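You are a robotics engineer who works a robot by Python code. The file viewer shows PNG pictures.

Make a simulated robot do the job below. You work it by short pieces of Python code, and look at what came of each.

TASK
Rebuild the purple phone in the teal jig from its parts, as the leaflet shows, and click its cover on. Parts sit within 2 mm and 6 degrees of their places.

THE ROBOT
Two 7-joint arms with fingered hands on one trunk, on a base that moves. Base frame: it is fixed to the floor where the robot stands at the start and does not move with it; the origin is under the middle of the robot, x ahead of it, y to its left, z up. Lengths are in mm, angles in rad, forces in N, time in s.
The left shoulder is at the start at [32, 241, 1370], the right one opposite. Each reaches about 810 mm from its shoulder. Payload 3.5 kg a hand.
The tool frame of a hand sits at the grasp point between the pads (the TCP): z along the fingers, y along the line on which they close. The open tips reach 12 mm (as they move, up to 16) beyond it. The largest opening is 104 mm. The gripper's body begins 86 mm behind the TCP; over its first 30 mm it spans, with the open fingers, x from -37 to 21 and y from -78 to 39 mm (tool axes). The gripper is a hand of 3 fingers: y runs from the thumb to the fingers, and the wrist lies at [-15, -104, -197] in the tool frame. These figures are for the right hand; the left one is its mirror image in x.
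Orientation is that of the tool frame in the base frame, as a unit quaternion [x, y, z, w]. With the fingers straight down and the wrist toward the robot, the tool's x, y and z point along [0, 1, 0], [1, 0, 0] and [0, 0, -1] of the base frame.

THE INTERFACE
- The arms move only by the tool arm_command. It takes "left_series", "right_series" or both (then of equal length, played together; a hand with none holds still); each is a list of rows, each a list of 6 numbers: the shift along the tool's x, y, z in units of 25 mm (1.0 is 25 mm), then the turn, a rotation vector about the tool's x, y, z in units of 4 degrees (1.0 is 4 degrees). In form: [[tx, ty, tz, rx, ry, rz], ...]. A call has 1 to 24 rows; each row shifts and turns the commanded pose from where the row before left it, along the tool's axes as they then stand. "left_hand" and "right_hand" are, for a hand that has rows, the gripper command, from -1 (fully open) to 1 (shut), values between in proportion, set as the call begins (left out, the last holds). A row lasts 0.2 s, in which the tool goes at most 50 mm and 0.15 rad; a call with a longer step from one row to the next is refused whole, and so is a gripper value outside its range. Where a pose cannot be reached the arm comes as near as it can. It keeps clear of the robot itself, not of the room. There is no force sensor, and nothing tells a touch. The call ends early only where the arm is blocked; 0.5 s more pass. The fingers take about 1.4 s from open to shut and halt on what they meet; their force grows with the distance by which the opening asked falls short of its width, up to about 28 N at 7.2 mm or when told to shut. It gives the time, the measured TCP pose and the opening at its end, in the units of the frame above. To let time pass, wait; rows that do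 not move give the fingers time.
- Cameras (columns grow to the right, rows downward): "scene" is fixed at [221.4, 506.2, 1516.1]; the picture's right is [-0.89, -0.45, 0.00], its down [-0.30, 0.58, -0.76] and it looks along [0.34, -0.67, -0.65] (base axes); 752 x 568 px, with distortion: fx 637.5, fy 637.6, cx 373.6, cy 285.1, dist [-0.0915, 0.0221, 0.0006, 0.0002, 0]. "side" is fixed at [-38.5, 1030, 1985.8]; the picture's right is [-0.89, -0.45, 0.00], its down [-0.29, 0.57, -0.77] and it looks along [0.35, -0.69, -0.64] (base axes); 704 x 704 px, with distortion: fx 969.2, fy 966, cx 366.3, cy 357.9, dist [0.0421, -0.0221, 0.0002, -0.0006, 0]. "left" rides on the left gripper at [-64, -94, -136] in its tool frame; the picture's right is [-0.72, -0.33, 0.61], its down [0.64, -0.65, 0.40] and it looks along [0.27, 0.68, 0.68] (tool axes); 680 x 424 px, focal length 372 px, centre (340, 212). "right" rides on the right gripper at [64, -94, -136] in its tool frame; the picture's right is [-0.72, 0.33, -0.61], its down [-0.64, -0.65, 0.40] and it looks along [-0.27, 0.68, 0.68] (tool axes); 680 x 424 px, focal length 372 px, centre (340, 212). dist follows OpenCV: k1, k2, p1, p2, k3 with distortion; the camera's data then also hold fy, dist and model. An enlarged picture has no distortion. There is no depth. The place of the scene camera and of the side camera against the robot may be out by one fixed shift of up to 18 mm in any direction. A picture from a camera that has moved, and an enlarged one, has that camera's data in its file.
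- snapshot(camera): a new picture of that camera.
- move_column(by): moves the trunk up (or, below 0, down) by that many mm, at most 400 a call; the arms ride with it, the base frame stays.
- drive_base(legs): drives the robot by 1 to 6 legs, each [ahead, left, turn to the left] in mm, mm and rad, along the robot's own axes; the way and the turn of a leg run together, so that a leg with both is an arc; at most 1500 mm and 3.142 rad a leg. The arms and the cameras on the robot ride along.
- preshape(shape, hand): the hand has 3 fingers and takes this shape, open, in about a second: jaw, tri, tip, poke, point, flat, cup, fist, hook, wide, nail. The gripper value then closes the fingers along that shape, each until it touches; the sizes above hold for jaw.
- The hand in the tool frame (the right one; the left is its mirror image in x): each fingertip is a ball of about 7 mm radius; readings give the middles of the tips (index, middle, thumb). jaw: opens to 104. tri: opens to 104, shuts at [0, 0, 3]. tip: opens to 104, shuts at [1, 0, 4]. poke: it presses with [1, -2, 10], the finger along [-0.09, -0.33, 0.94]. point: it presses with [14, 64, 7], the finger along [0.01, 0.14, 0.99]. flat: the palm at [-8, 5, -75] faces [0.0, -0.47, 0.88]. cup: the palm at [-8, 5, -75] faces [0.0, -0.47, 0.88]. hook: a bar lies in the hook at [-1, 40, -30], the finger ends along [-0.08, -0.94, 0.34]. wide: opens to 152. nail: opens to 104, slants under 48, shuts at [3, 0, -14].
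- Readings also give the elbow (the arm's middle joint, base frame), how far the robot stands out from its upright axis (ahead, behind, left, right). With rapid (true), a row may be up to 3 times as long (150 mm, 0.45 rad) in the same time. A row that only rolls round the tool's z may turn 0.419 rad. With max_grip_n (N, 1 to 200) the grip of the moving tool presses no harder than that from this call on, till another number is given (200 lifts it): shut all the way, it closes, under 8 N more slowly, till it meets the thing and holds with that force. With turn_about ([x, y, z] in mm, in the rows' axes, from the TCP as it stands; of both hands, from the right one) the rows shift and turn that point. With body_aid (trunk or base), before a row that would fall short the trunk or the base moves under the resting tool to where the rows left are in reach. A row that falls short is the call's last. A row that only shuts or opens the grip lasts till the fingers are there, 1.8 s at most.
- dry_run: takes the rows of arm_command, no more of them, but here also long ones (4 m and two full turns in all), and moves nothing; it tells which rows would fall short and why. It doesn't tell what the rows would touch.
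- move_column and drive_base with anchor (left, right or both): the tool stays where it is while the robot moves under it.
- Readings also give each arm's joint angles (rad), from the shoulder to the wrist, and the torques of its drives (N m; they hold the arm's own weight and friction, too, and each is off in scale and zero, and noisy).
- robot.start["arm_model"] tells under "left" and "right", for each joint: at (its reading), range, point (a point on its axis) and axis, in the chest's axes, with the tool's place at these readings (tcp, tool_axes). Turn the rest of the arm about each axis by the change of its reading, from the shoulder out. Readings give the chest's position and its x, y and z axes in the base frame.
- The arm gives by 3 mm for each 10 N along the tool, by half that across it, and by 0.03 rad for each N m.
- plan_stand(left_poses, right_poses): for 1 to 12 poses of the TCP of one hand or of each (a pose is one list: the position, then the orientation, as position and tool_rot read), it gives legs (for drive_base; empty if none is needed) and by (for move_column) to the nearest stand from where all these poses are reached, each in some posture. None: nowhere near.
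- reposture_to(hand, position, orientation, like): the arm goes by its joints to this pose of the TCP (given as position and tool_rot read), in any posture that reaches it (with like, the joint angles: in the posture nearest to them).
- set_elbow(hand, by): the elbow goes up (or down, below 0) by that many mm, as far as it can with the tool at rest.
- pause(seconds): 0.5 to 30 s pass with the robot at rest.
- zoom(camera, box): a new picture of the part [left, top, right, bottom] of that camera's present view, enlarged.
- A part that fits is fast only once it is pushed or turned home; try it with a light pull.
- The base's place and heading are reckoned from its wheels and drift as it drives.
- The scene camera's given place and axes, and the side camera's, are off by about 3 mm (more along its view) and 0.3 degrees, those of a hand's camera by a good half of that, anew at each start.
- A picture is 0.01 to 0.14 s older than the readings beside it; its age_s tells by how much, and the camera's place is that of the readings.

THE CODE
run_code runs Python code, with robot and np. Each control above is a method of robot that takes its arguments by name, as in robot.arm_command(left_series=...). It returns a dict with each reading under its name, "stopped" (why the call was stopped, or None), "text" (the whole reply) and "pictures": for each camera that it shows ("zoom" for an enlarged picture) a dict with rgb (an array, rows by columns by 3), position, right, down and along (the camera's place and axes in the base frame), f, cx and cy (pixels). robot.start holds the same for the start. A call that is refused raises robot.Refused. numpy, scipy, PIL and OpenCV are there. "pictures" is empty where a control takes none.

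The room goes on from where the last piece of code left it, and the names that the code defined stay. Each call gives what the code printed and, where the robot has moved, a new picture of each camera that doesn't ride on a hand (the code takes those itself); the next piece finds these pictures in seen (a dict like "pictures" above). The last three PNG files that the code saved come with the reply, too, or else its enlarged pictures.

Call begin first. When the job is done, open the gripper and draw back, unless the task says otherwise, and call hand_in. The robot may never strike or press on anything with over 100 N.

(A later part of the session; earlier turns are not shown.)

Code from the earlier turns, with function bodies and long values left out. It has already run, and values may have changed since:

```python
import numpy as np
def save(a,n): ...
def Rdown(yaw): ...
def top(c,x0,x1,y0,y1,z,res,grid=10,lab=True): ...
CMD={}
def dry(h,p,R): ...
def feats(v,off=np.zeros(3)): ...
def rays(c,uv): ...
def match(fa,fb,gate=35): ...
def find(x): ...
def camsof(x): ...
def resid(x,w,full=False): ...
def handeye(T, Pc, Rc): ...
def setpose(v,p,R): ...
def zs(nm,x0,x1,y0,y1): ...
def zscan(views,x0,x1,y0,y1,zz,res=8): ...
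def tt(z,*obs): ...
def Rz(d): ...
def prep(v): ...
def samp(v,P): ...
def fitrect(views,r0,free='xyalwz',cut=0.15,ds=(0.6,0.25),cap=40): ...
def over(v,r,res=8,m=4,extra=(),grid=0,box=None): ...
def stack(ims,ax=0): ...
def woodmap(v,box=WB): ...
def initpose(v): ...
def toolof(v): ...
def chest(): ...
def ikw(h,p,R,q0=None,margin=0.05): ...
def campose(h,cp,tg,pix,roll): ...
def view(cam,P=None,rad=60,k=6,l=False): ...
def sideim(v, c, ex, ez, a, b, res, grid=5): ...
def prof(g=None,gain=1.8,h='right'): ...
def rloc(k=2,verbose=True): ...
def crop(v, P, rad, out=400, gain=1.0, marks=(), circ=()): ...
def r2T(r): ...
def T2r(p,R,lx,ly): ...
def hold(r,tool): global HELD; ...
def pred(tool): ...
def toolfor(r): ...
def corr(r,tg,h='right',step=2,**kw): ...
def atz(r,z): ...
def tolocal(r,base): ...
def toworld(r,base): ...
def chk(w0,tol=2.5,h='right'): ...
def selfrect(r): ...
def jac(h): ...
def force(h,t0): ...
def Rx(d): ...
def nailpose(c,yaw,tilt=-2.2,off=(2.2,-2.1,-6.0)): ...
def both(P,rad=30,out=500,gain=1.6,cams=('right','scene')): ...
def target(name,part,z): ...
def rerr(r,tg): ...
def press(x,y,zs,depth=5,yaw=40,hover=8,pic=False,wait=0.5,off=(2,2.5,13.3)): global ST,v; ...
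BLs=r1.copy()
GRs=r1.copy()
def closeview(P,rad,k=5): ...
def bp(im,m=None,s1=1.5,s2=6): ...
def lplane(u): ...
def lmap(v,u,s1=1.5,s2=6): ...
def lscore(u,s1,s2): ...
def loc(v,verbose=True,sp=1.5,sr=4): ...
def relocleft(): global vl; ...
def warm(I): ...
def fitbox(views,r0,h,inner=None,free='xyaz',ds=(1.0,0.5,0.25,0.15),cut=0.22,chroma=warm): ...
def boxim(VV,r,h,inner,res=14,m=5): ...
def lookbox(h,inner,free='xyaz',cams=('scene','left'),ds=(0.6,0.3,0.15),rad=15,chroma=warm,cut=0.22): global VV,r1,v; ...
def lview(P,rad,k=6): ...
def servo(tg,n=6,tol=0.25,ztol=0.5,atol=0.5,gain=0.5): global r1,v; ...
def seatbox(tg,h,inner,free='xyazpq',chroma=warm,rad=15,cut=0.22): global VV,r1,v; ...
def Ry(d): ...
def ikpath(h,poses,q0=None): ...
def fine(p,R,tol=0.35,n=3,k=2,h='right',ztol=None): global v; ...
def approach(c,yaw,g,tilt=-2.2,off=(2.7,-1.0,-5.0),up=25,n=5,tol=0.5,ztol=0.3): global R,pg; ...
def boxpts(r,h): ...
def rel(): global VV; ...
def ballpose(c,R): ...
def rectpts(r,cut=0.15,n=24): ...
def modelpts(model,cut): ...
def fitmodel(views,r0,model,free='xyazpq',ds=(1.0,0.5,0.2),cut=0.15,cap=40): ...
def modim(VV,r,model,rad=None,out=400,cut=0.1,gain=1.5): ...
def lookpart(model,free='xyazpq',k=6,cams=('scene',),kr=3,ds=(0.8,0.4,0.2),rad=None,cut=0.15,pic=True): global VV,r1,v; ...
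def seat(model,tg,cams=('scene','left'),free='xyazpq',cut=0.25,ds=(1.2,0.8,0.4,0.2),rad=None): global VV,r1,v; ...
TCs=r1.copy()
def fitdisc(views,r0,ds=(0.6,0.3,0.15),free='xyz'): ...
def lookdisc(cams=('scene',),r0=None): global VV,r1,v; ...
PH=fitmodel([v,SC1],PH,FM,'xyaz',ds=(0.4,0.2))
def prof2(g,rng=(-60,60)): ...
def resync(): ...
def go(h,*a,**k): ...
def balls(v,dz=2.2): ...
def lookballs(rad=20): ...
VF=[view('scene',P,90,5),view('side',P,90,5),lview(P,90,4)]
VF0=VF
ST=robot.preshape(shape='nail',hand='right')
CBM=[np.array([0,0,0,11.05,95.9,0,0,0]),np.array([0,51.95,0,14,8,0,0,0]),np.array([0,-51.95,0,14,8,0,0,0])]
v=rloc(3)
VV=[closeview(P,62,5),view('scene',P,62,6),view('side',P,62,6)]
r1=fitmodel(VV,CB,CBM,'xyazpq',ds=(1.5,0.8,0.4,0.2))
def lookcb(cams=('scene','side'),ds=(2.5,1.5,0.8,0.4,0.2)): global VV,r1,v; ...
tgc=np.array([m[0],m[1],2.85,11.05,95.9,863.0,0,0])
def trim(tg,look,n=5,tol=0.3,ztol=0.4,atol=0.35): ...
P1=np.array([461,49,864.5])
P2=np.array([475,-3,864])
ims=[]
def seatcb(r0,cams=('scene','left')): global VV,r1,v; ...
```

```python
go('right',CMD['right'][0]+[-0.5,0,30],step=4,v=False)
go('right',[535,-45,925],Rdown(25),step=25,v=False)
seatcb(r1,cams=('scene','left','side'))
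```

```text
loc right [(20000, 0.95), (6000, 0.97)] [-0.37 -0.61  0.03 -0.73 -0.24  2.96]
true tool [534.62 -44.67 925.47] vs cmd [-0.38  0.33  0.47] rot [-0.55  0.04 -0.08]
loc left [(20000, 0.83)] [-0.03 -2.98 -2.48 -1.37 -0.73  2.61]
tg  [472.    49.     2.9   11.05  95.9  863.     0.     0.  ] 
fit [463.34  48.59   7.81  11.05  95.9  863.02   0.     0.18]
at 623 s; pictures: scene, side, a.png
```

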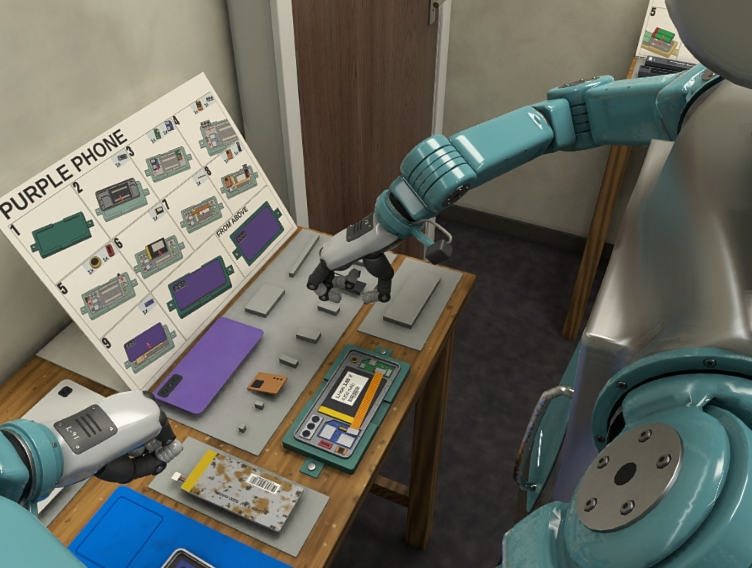

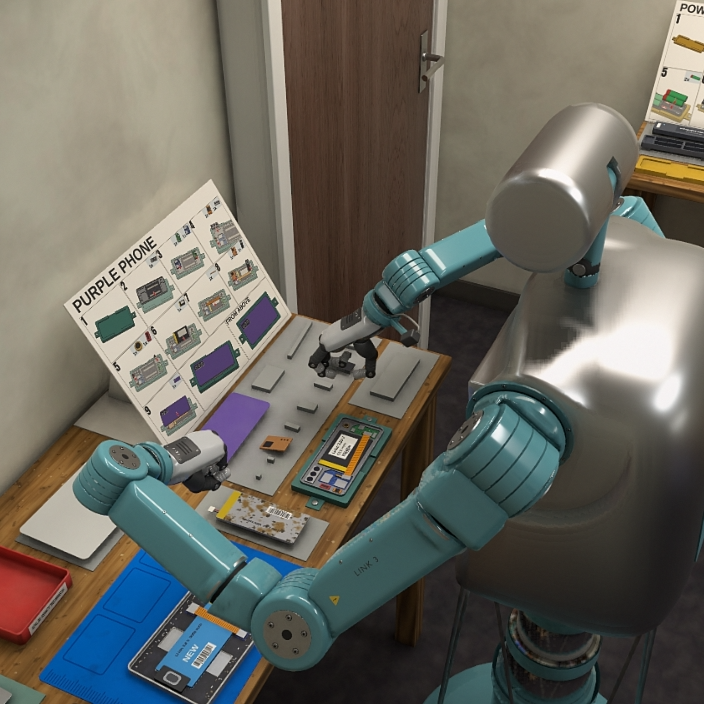

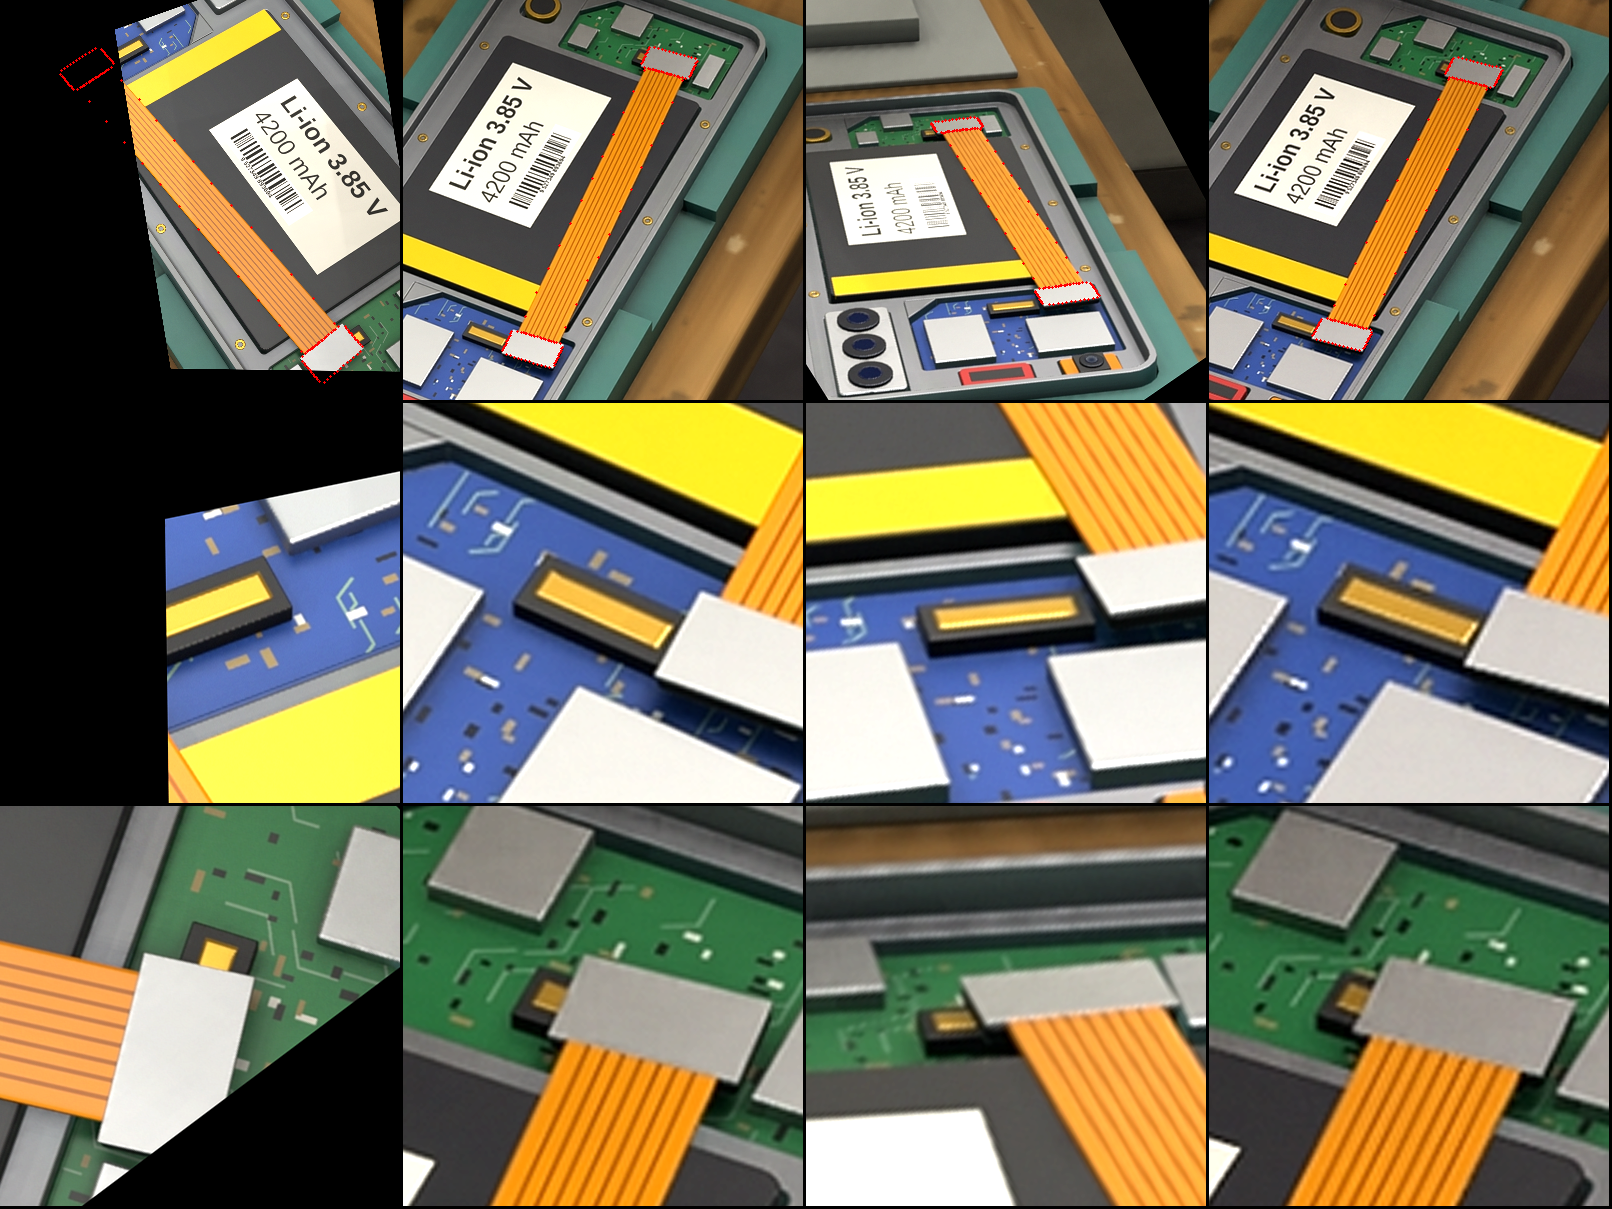

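```python
CBs=np.array(r1).copy()
ST=robot.preshape(shape='poke',hand='right')
R=Rdown(15);off=np.array([2,2.5,13.3])
pc_,Rc_=r2T(CBs);cp=pc_+Rc_[:,1]*5
p=cp-R@off
go('right',p+[0,0,25],R,step=20,v=False)
go('right',p+[0,0,8],step=6,v=False)
v=rloc(2,False);resync()
go('right',p+[0,0,3],R,step=3,v=False)
fine(p+[0,0,2.5],R,n=3,tol=0.8,ztol=0.5)
t0=np.array(ST['right_joint torques'])
go('right',CMD['right'][0]+[0,0,-3.8],step=1.3,v=False)
v=rloc(2,False);print(toolof(v)[0]-p,force('right',t0),ST['right_fingertips'])
both(cp,22,460,cams=('right','scene','left'))
```

```text
fine err [ 0.08 -0.48 -1.21] [-0.17  0.14  0.06]
fine err [-0.93 -0.88 -0.09] [-0.12  0.15  0.08]
fine err [-0.12 -0.6  -0.1 ] [-0.19  0.16  0.04]
[ 0.4   0.59 -0.4 ] [-0.62 -1.08  3.83] [[2.0, 0.1, 3.3], [-9.1, -2.6, -47.4], [5.4, -3.2, -40.8]]
loc left [(20000, 0.82)] [-0.16 -2.94 -2.39 -1.12 -1.03  2.62]
at 629 s; pictures: scene, side, a.png
```

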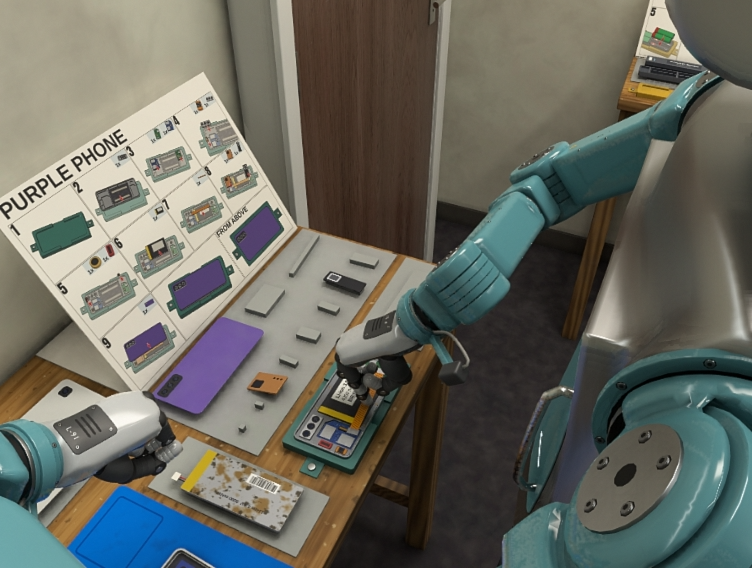

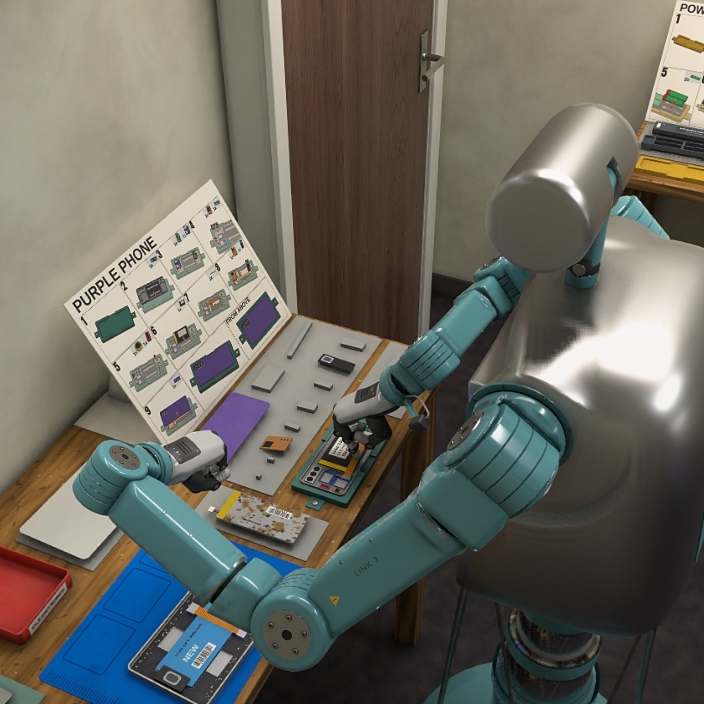

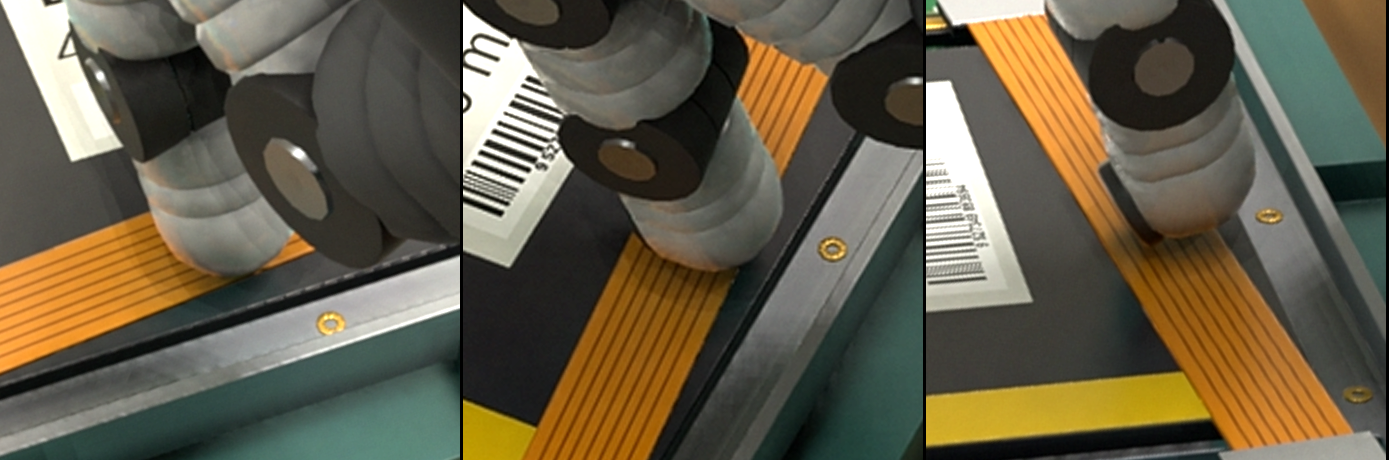

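```python
hold(CBs,toolof(v))
half=CBs.copy();half[:3]=(CBs[:3]+tgc[:3])/2
corr(CBs,half,step=1.5,v=False)
lookcb(cams=('scene','left'));print(force('right',t0))
```

```text
held at [-3.45  1.28 12.9 ]
corr [4.33 0.21 0.  ] [-0.01  0.   -2.46]
loc right [(20000, 0.94)] [-0.19 -1.17 -0.24  2.2  -0.11  1.15]
true tool [464.88  52.15 874.87] vs cmd [0.21 1.59 0.21] rot [ 0.31 -0.15  0.27]
loc left [(20000, 0.83)] [-0.15 -3.02 -2.47 -1.12 -1.16  2.63]
pred [466.92  49.13   5.7   11.05  95.9  861.96   0.11   0.29] 
fit  [466.42  48.43   8.65  11.05  95.9  862.88   0.07  -0.33]
[-2.19 -2.63  4.  ]
at 631 s; pictures: scene, side, a.png
```

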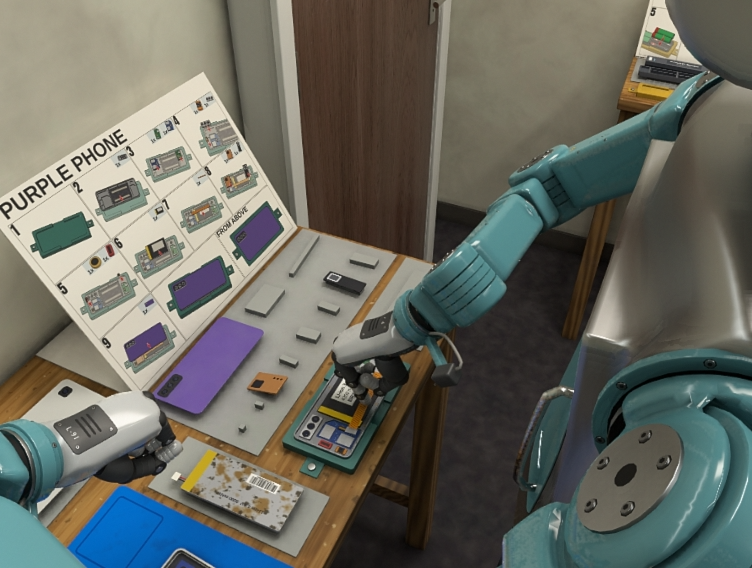

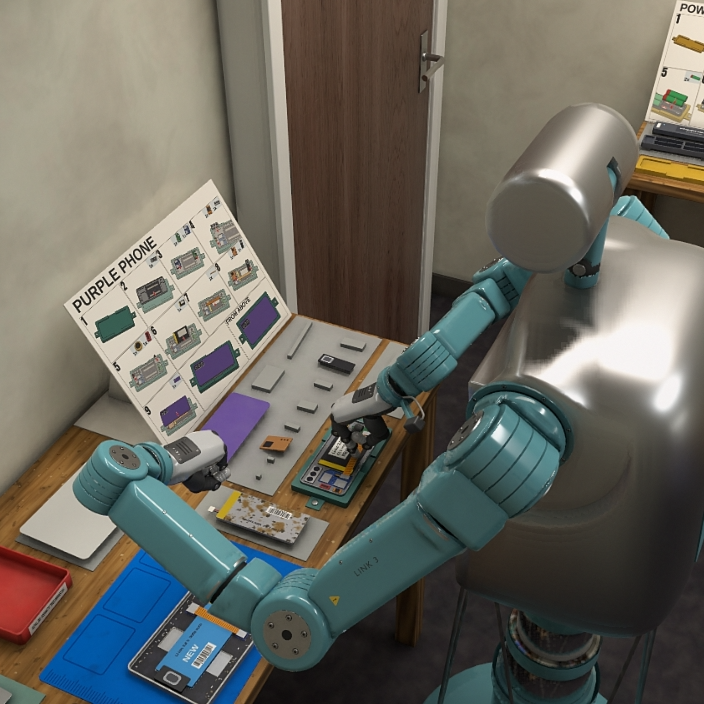

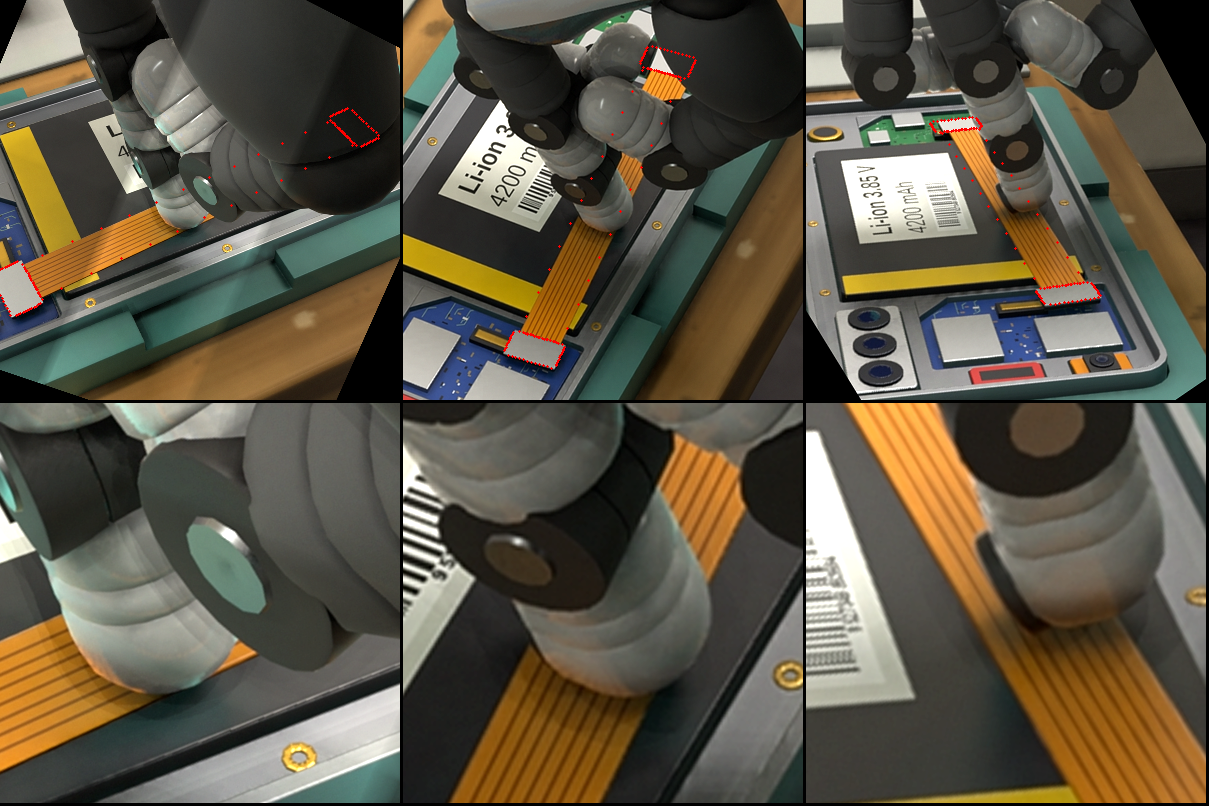

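```python
go('right',CMD['right'][0]+[9,0.6,0.3],step=1.5,v=False)
print(force('right',t0))
go('right',CMD['right'][0]+[0,0,6],step=2,v=False)
go('right',CMD['right'][0]+[0,0,25],step=10,v=False)
r0=r1.copy();r0[0]+=8.5
seatcb(r0,cams=('scene','left','side'))
```

```text
[-3.45 -1.29  4.75]
loc right [(20000, 0.95), (1333, 0.97)] [-0.44 -1.31  0.26  1.88 -0.87  0.88]
true tool [474.21  51.14 905.57] vs cmd [ 0.54 -0.01 -0.39] rot [ 0.29 -0.19  0.26]
loc left [(20000, 0.83)] [-0.17 -2.88 -2.51 -1.33 -1.04  2.65]
tg  [472.    49.     2.9   11.05  95.9  863.     0.     0.  ] 
fit [472.36  48.73   7.38  11.05  95.9  863.14   0.01   0.5 ]
at 634 s; pictures: scene, side, a.png
```

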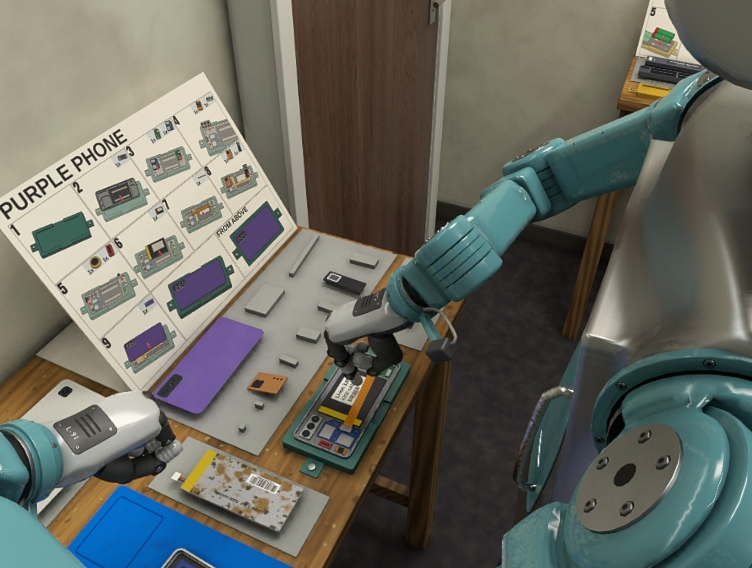

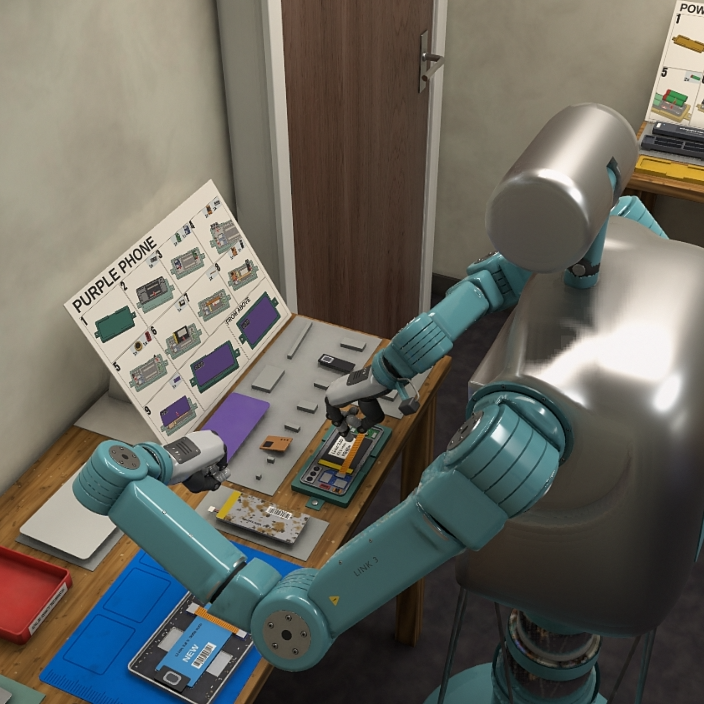

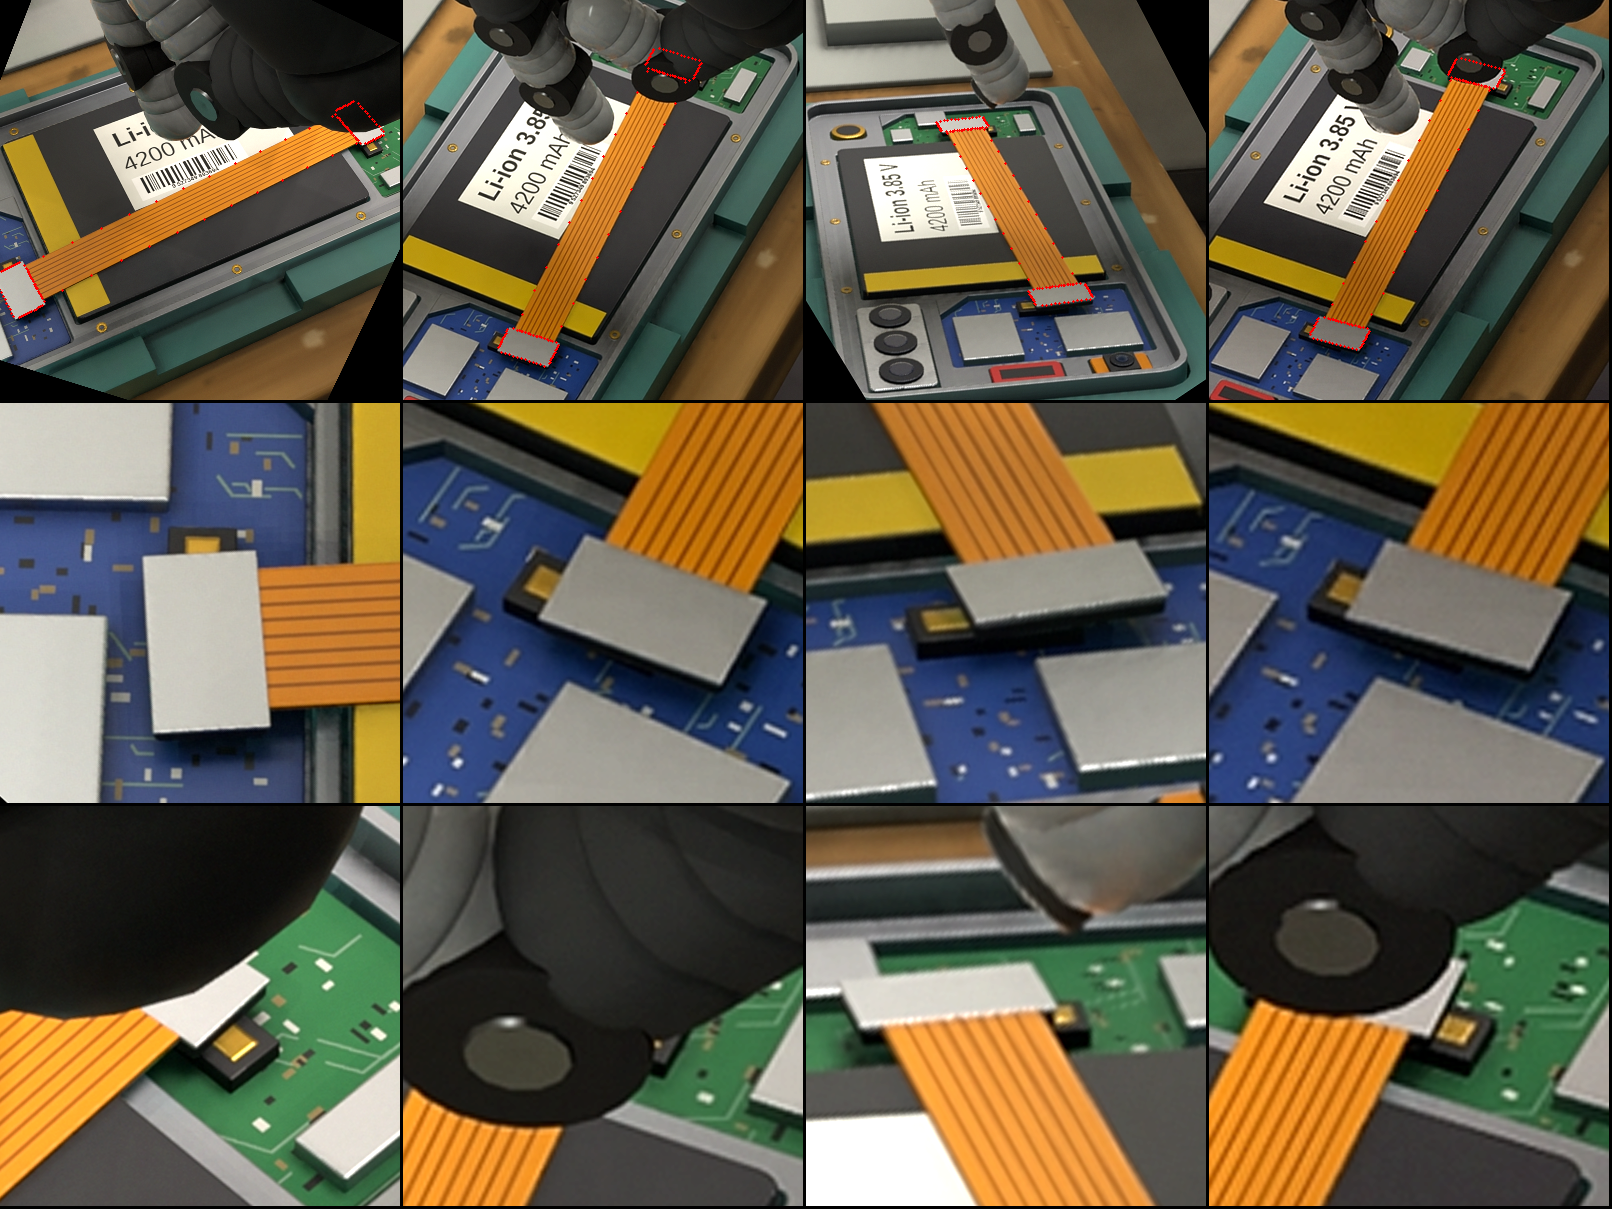

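```python
save(stack([top(w_,PH[0]-48,PH[0]+48,PH[1]-90,PH[1]+90,860.9,7) for w_ in VF0[:2]],0),'a.png')
print(BLs,GRs,TCs,PH)
```

```text
[469.86 109.25   2.91  45.72  30.97 859.74   0.38   0.04] [478.67  -7.18   2.73  45.62  21.88 859.7   -0.08   0.09] [505.25 116.99 -87.26  35.54  14.69 862.46  -0.35  -0.42] [483.5   58.14   2.71  76.67 163.65 864.4    0.     0.  ]
at 634 s; pictures: a.png
```

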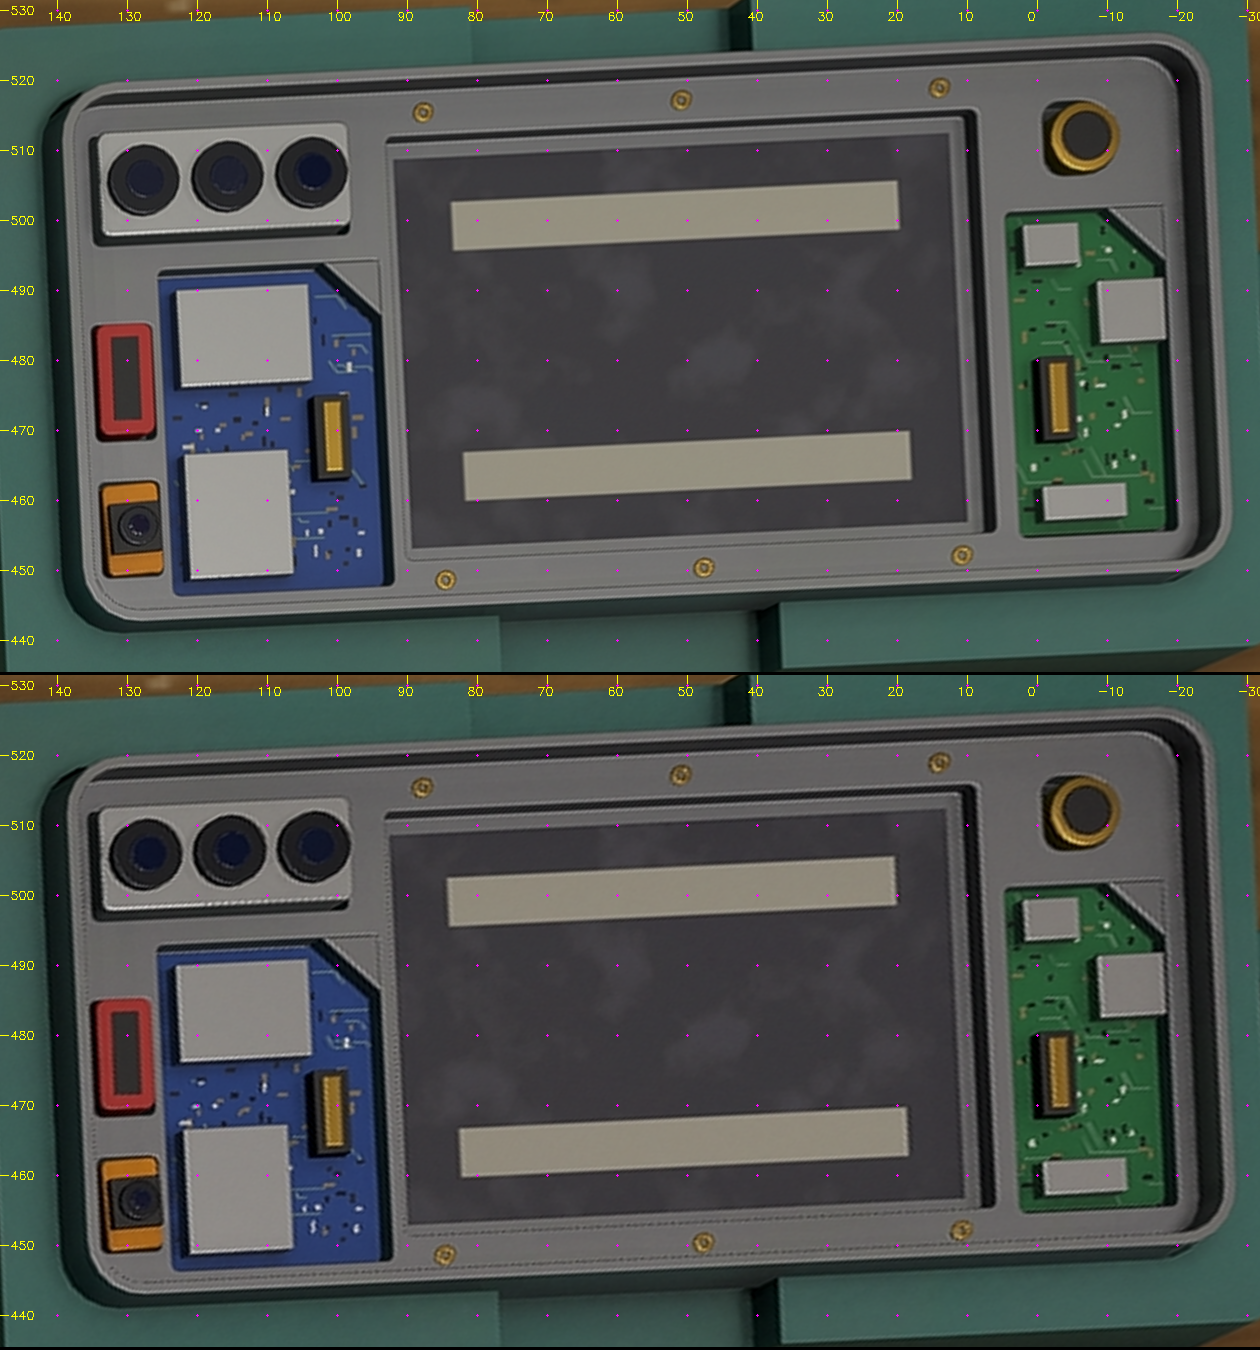

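```python
FM2=[]
for (x,y) in [(515.4,87.7),(517.1,50.8),(518.9,13.9),(448.7,84.5),(450.4,47.6),(452.2,10.8)]:
    r=fitmodel(VF0[:2],[x,y,0,3,3,860.95,0,0],[(0,0,0,1.45)],'xy',ds=(0.5,0.3))
    l=tolocal(r,PH);FM2.append((l[0],l[1],l[5],1.45))
print(np.round(FM2,2))
def fitframe(cams=('scene','side')):
    global PH,VF
    P=np.array([PH[0],PH[1],861.])
    VF=[lview(P,60,5) if c=='left' else view(c,P,62,6) for c in cams]
    ph=fitmodel(VF,PH,FM2,'xya',ds=(0.9,0.5,0.3));print('frame',ph,'was',PH);PH=ph
print(fitmodel(VF0[:2],PH,FM2,'xya',ds=(0.9,0.5,0.3)))
PH0=PH.copy();tgc_l=tolocal(tgc,PH0)
fitframe()
tgc=toworld(tgc_l,PH);print(tgc)
save(modim(VF,PH,FM2,60),'a.png')
```

```text
[[ 33.49  28.03  -3.45   1.45]
 [ 33.51  -8.86  -3.45   1.45]
 [ 33.54 -45.87  -3.45   1.45]
 [-33.36  27.94  -3.45   1.45]
 [-33.35  -9.05  -3.45   1.45]
 [-33.34 -45.9   -3.45   1.45]]
[483.49  58.14   2.71  76.67 163.65 864.4    0.     0.  ]
frame [483.88  58.23   2.69  76.67 163.65 864.4    0.     0.  ] was [483.5   58.14   2.71  76.67 163.65 864.4    0.     0.  ]
[472.37  49.1    2.88  11.05  95.9  863.     0.     0.  ]
at 634 s; pictures: a.png
```

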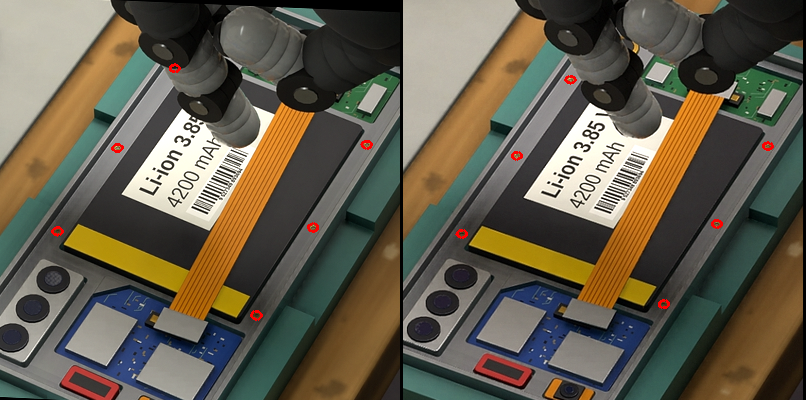

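```python
CBs=np.array(r1).copy()
go('right',CMD['right'][0]+[0,25,12],Rdown(7.4),step=15,v=False)
ST=robot.preshape(shape='nail',hand='right')
pc_,Rc_=r2T(CBs);cp=pc_+Rc_[:,1]*51.95;print(cp)
approach([cp[0],cp[1],861.85],CBs[2],0.68,up=25,n=6,tol=0.5,ztol=0.25)
both(cp,22,460,cams=('right','scene','left'))
```

```text
[465.68 100.25 863.21]
fine err [ 0.4   0.24 -0.56] [ 0.33 -0.27  0.03]
fine err [ 0.58  0.17 -1.92] [ 0.36 -0.24  0.04]
fine err [ 0.82  0.01 -1.39] [ 0.29 -0.3  -0.  ]
fine err [ 0.71  0.14 -1.4 ] [ 0.28 -0.33 -0.  ]
fine err [-0.18 -0.4  -1.4 ] [ 0.21 -0.35 -0.03]
fine err [-0.17 -0.46 -1.31] [ 0.16 -0.41 -0.05]
fine err [-0.08  0.07 -1.15] [ 0.07 -0.46 -0.09]
right p [467.8  98.4 857.4] err [-0.39  0.97  4.13] rerr [-0.16  0.69  0.16] w 17.0 elb [348.5, -210.8, 1027.2] chz 1251.2 stop None
[[2.9, 16.2, -13.7], [-8.9, -4.3, -47.0], [2.9, -15.2, -16.1]]
loc left [(20000, 0.83)] [-0.25 -2.92 -2.51 -1.05 -1.66  2.68]
at 642 s; pictures: scene, side, a.png
```

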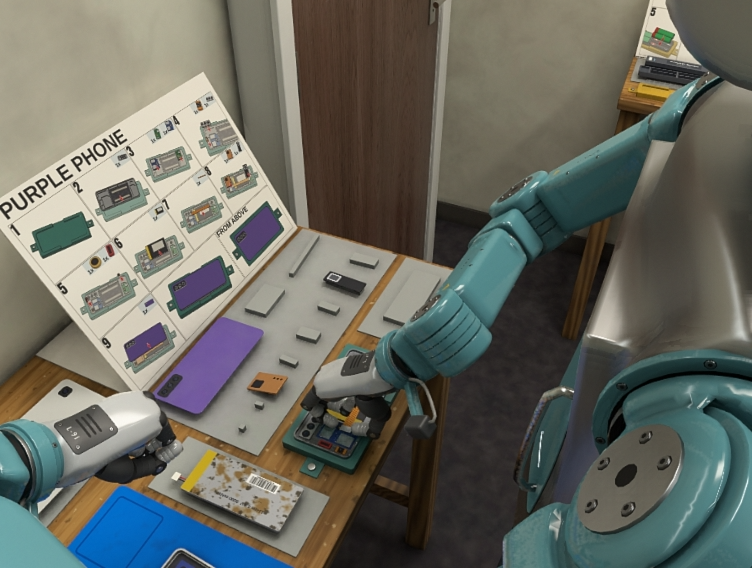

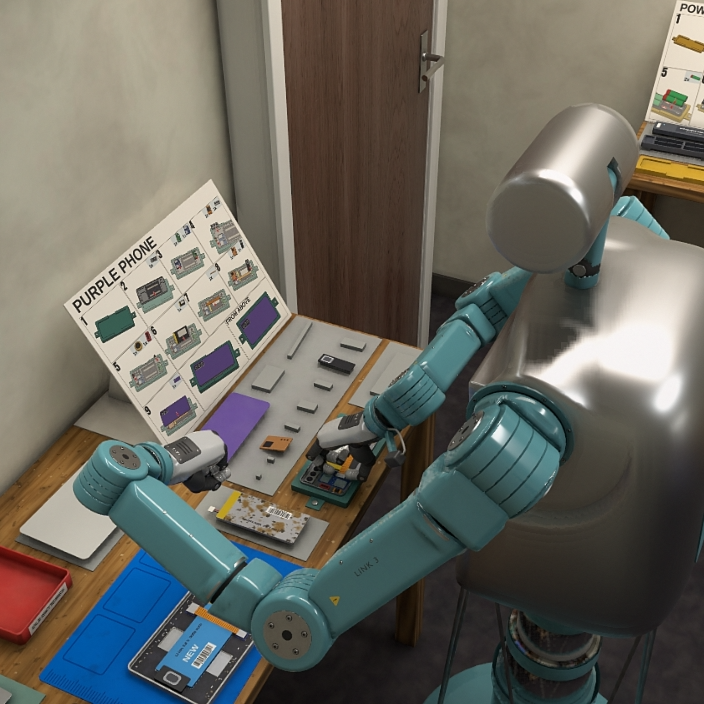

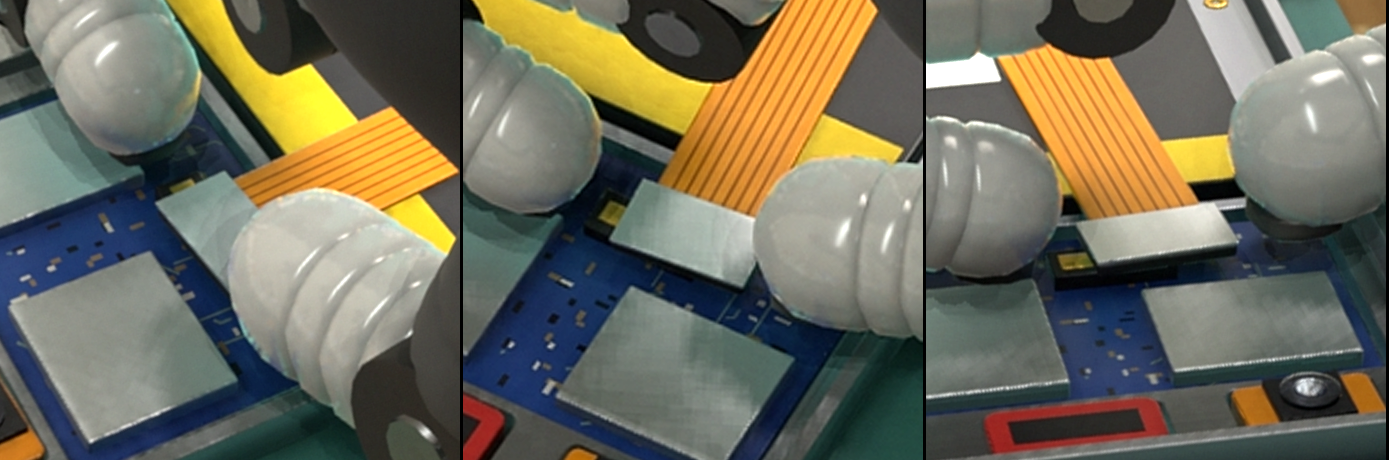

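```python
go('right',CMD['right'][0]+[0,0,6],step=3,v=False)
go('right',CMD['right'][0]+[0,0,22],step=8,v=False)
seatcb(CBs,cams=('scene','left','side'));CBs=np.array(r1).copy()
pc_,Rc_=r2T(CBs);cp=pc_-Rc_[:,1]*51.95;print(cp)
approach([cp[0],cp[1],862.0],CBs[2],0.70,up=25,n=3,tol=0.5,ztol=0.3)
both(cp,22,460,cams=('right','scene','left'))
```

```text
loc right [(20000, 0.88)] [-1.26 -0.11 -0.33  1.35  0.03  0.03]
true tool [466.84  97.97 881.29] vs cmd [-1.35  0.54  0.02] rot [-0.13  0.28 -0.  ]
loc left [(20000, 0.81)] [-0.19 -2.89 -2.52 -1.29 -1.18  2.64]
tg  [472.37  49.1    2.88  11.05  95.9  863.     0.     0.  ] 
fit [472.56  49.05   8.15  11.05  95.9  862.24   1.08  -0.3 ]
[479.93  -2.37 861.31]
fine err [-0.43  0.14 -1.4 ] [ 0.11 -0.12  0.31]
fine err [-0.43 -0.38 -0.19] [ 0.1  -0.02  0.32]
fine err [-0.26 -0.13 -0.08] [0.32 0.02 0.38]
right p [482.   -4.7 856.6] err [ 0.74  0.1  -1.24] rerr [-0.15  0.08 -0.46] w 16.0 elb [322.2, -310.3, 1055.8] chz 1253.1 stop None
[[2.2, 14.5, -14.4], [-8.9, -4.3, -47.0], [2.2, -16.1, -15.6]]
loc left [(20000, 0.83)] [ 0.03 -2.95 -2.44 -1.18 -0.71  2.59]
at 648 s; pictures: scene, side, a.png
```

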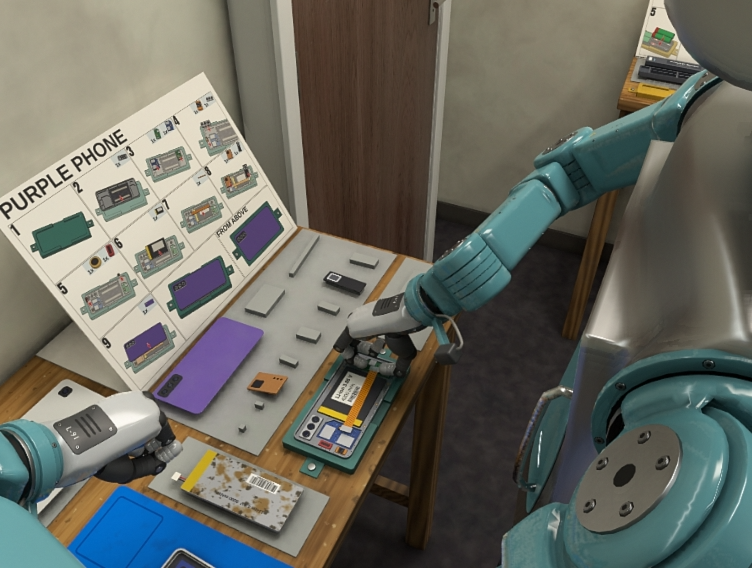

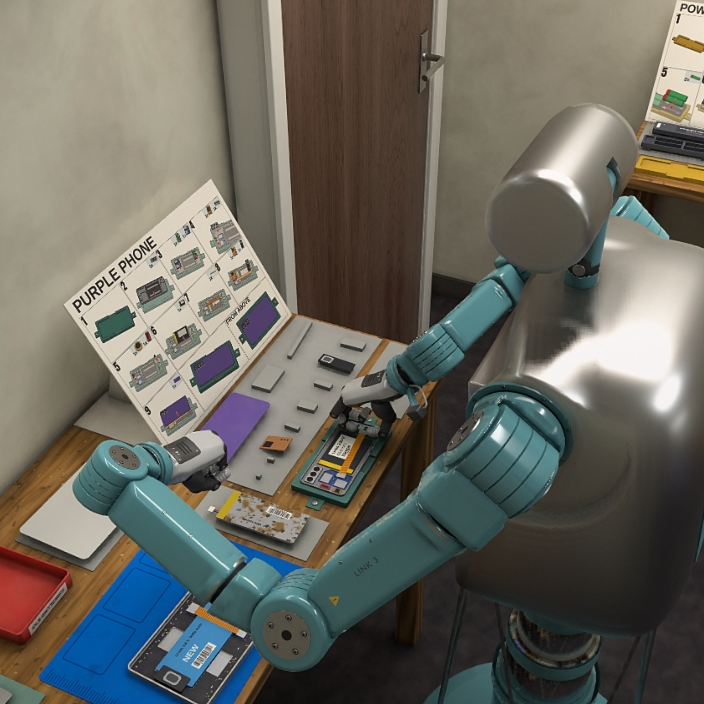

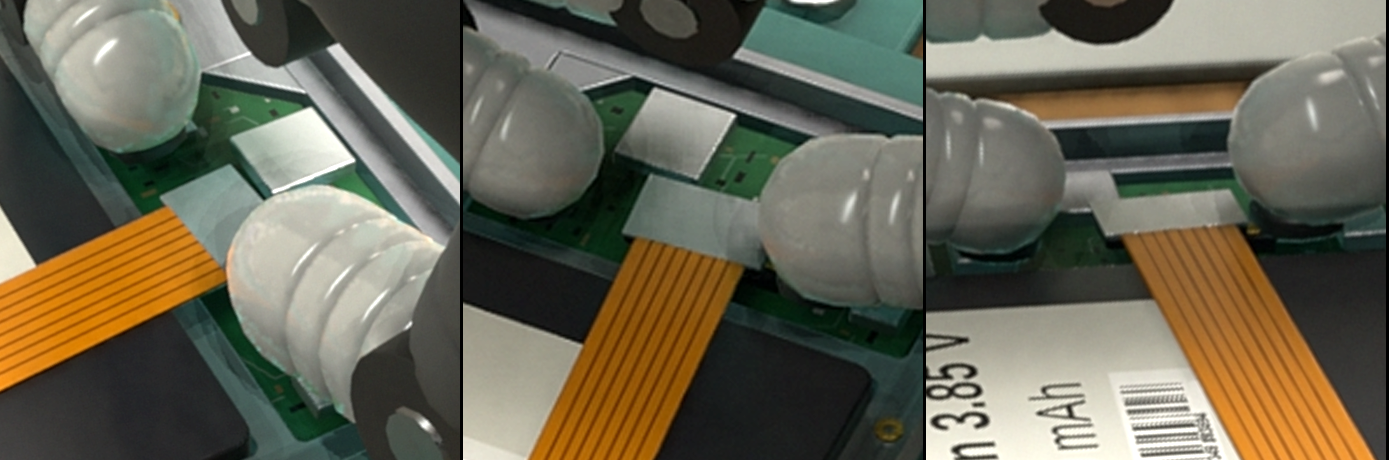

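```python
seatcb(CBs,cams=('scene','left','side'));CBs=np.array(r1).copy()
pt,Rt=toolof(v)
ims=[]
for yy in (9.5,-11.5):
    P=pt+Rt@np.array([2.7,yy,-5.0]);print(P)
    mk=[pt+Rt@np.array([2.7+dx,yy,-5.0]) for dx in (-4.25,0,4.25)]
    ims.append(stack([crop(w_,P,10,460,2.2,marks=mk) for w_ in [closeview(P,12,6),view('scene',P,12,6),lview(P,12,6)]],1))
save(stack(ims,0),'a.png')
```

```text
loc right [(7792, 0.86), (806, 0.97)] [-0.57 -0.2   0.32 -1.14 -1.2   2.11]
true tool [481.69  -4.82 857.11] vs cmd [ 0.44 -0.03 -0.73] rot [-0.22  0.01 -0.34]
tg  [472.37  49.1    2.88  11.05  95.9  863.     0.     0.  ] 
fit [472.01  48.97   7.58  11.05  95.9  863.1   -0.03   0.09]
[490.54  -0.86 862.45]
[469.75  -3.72 861.66]
at 648 s; pictures: a.png
```

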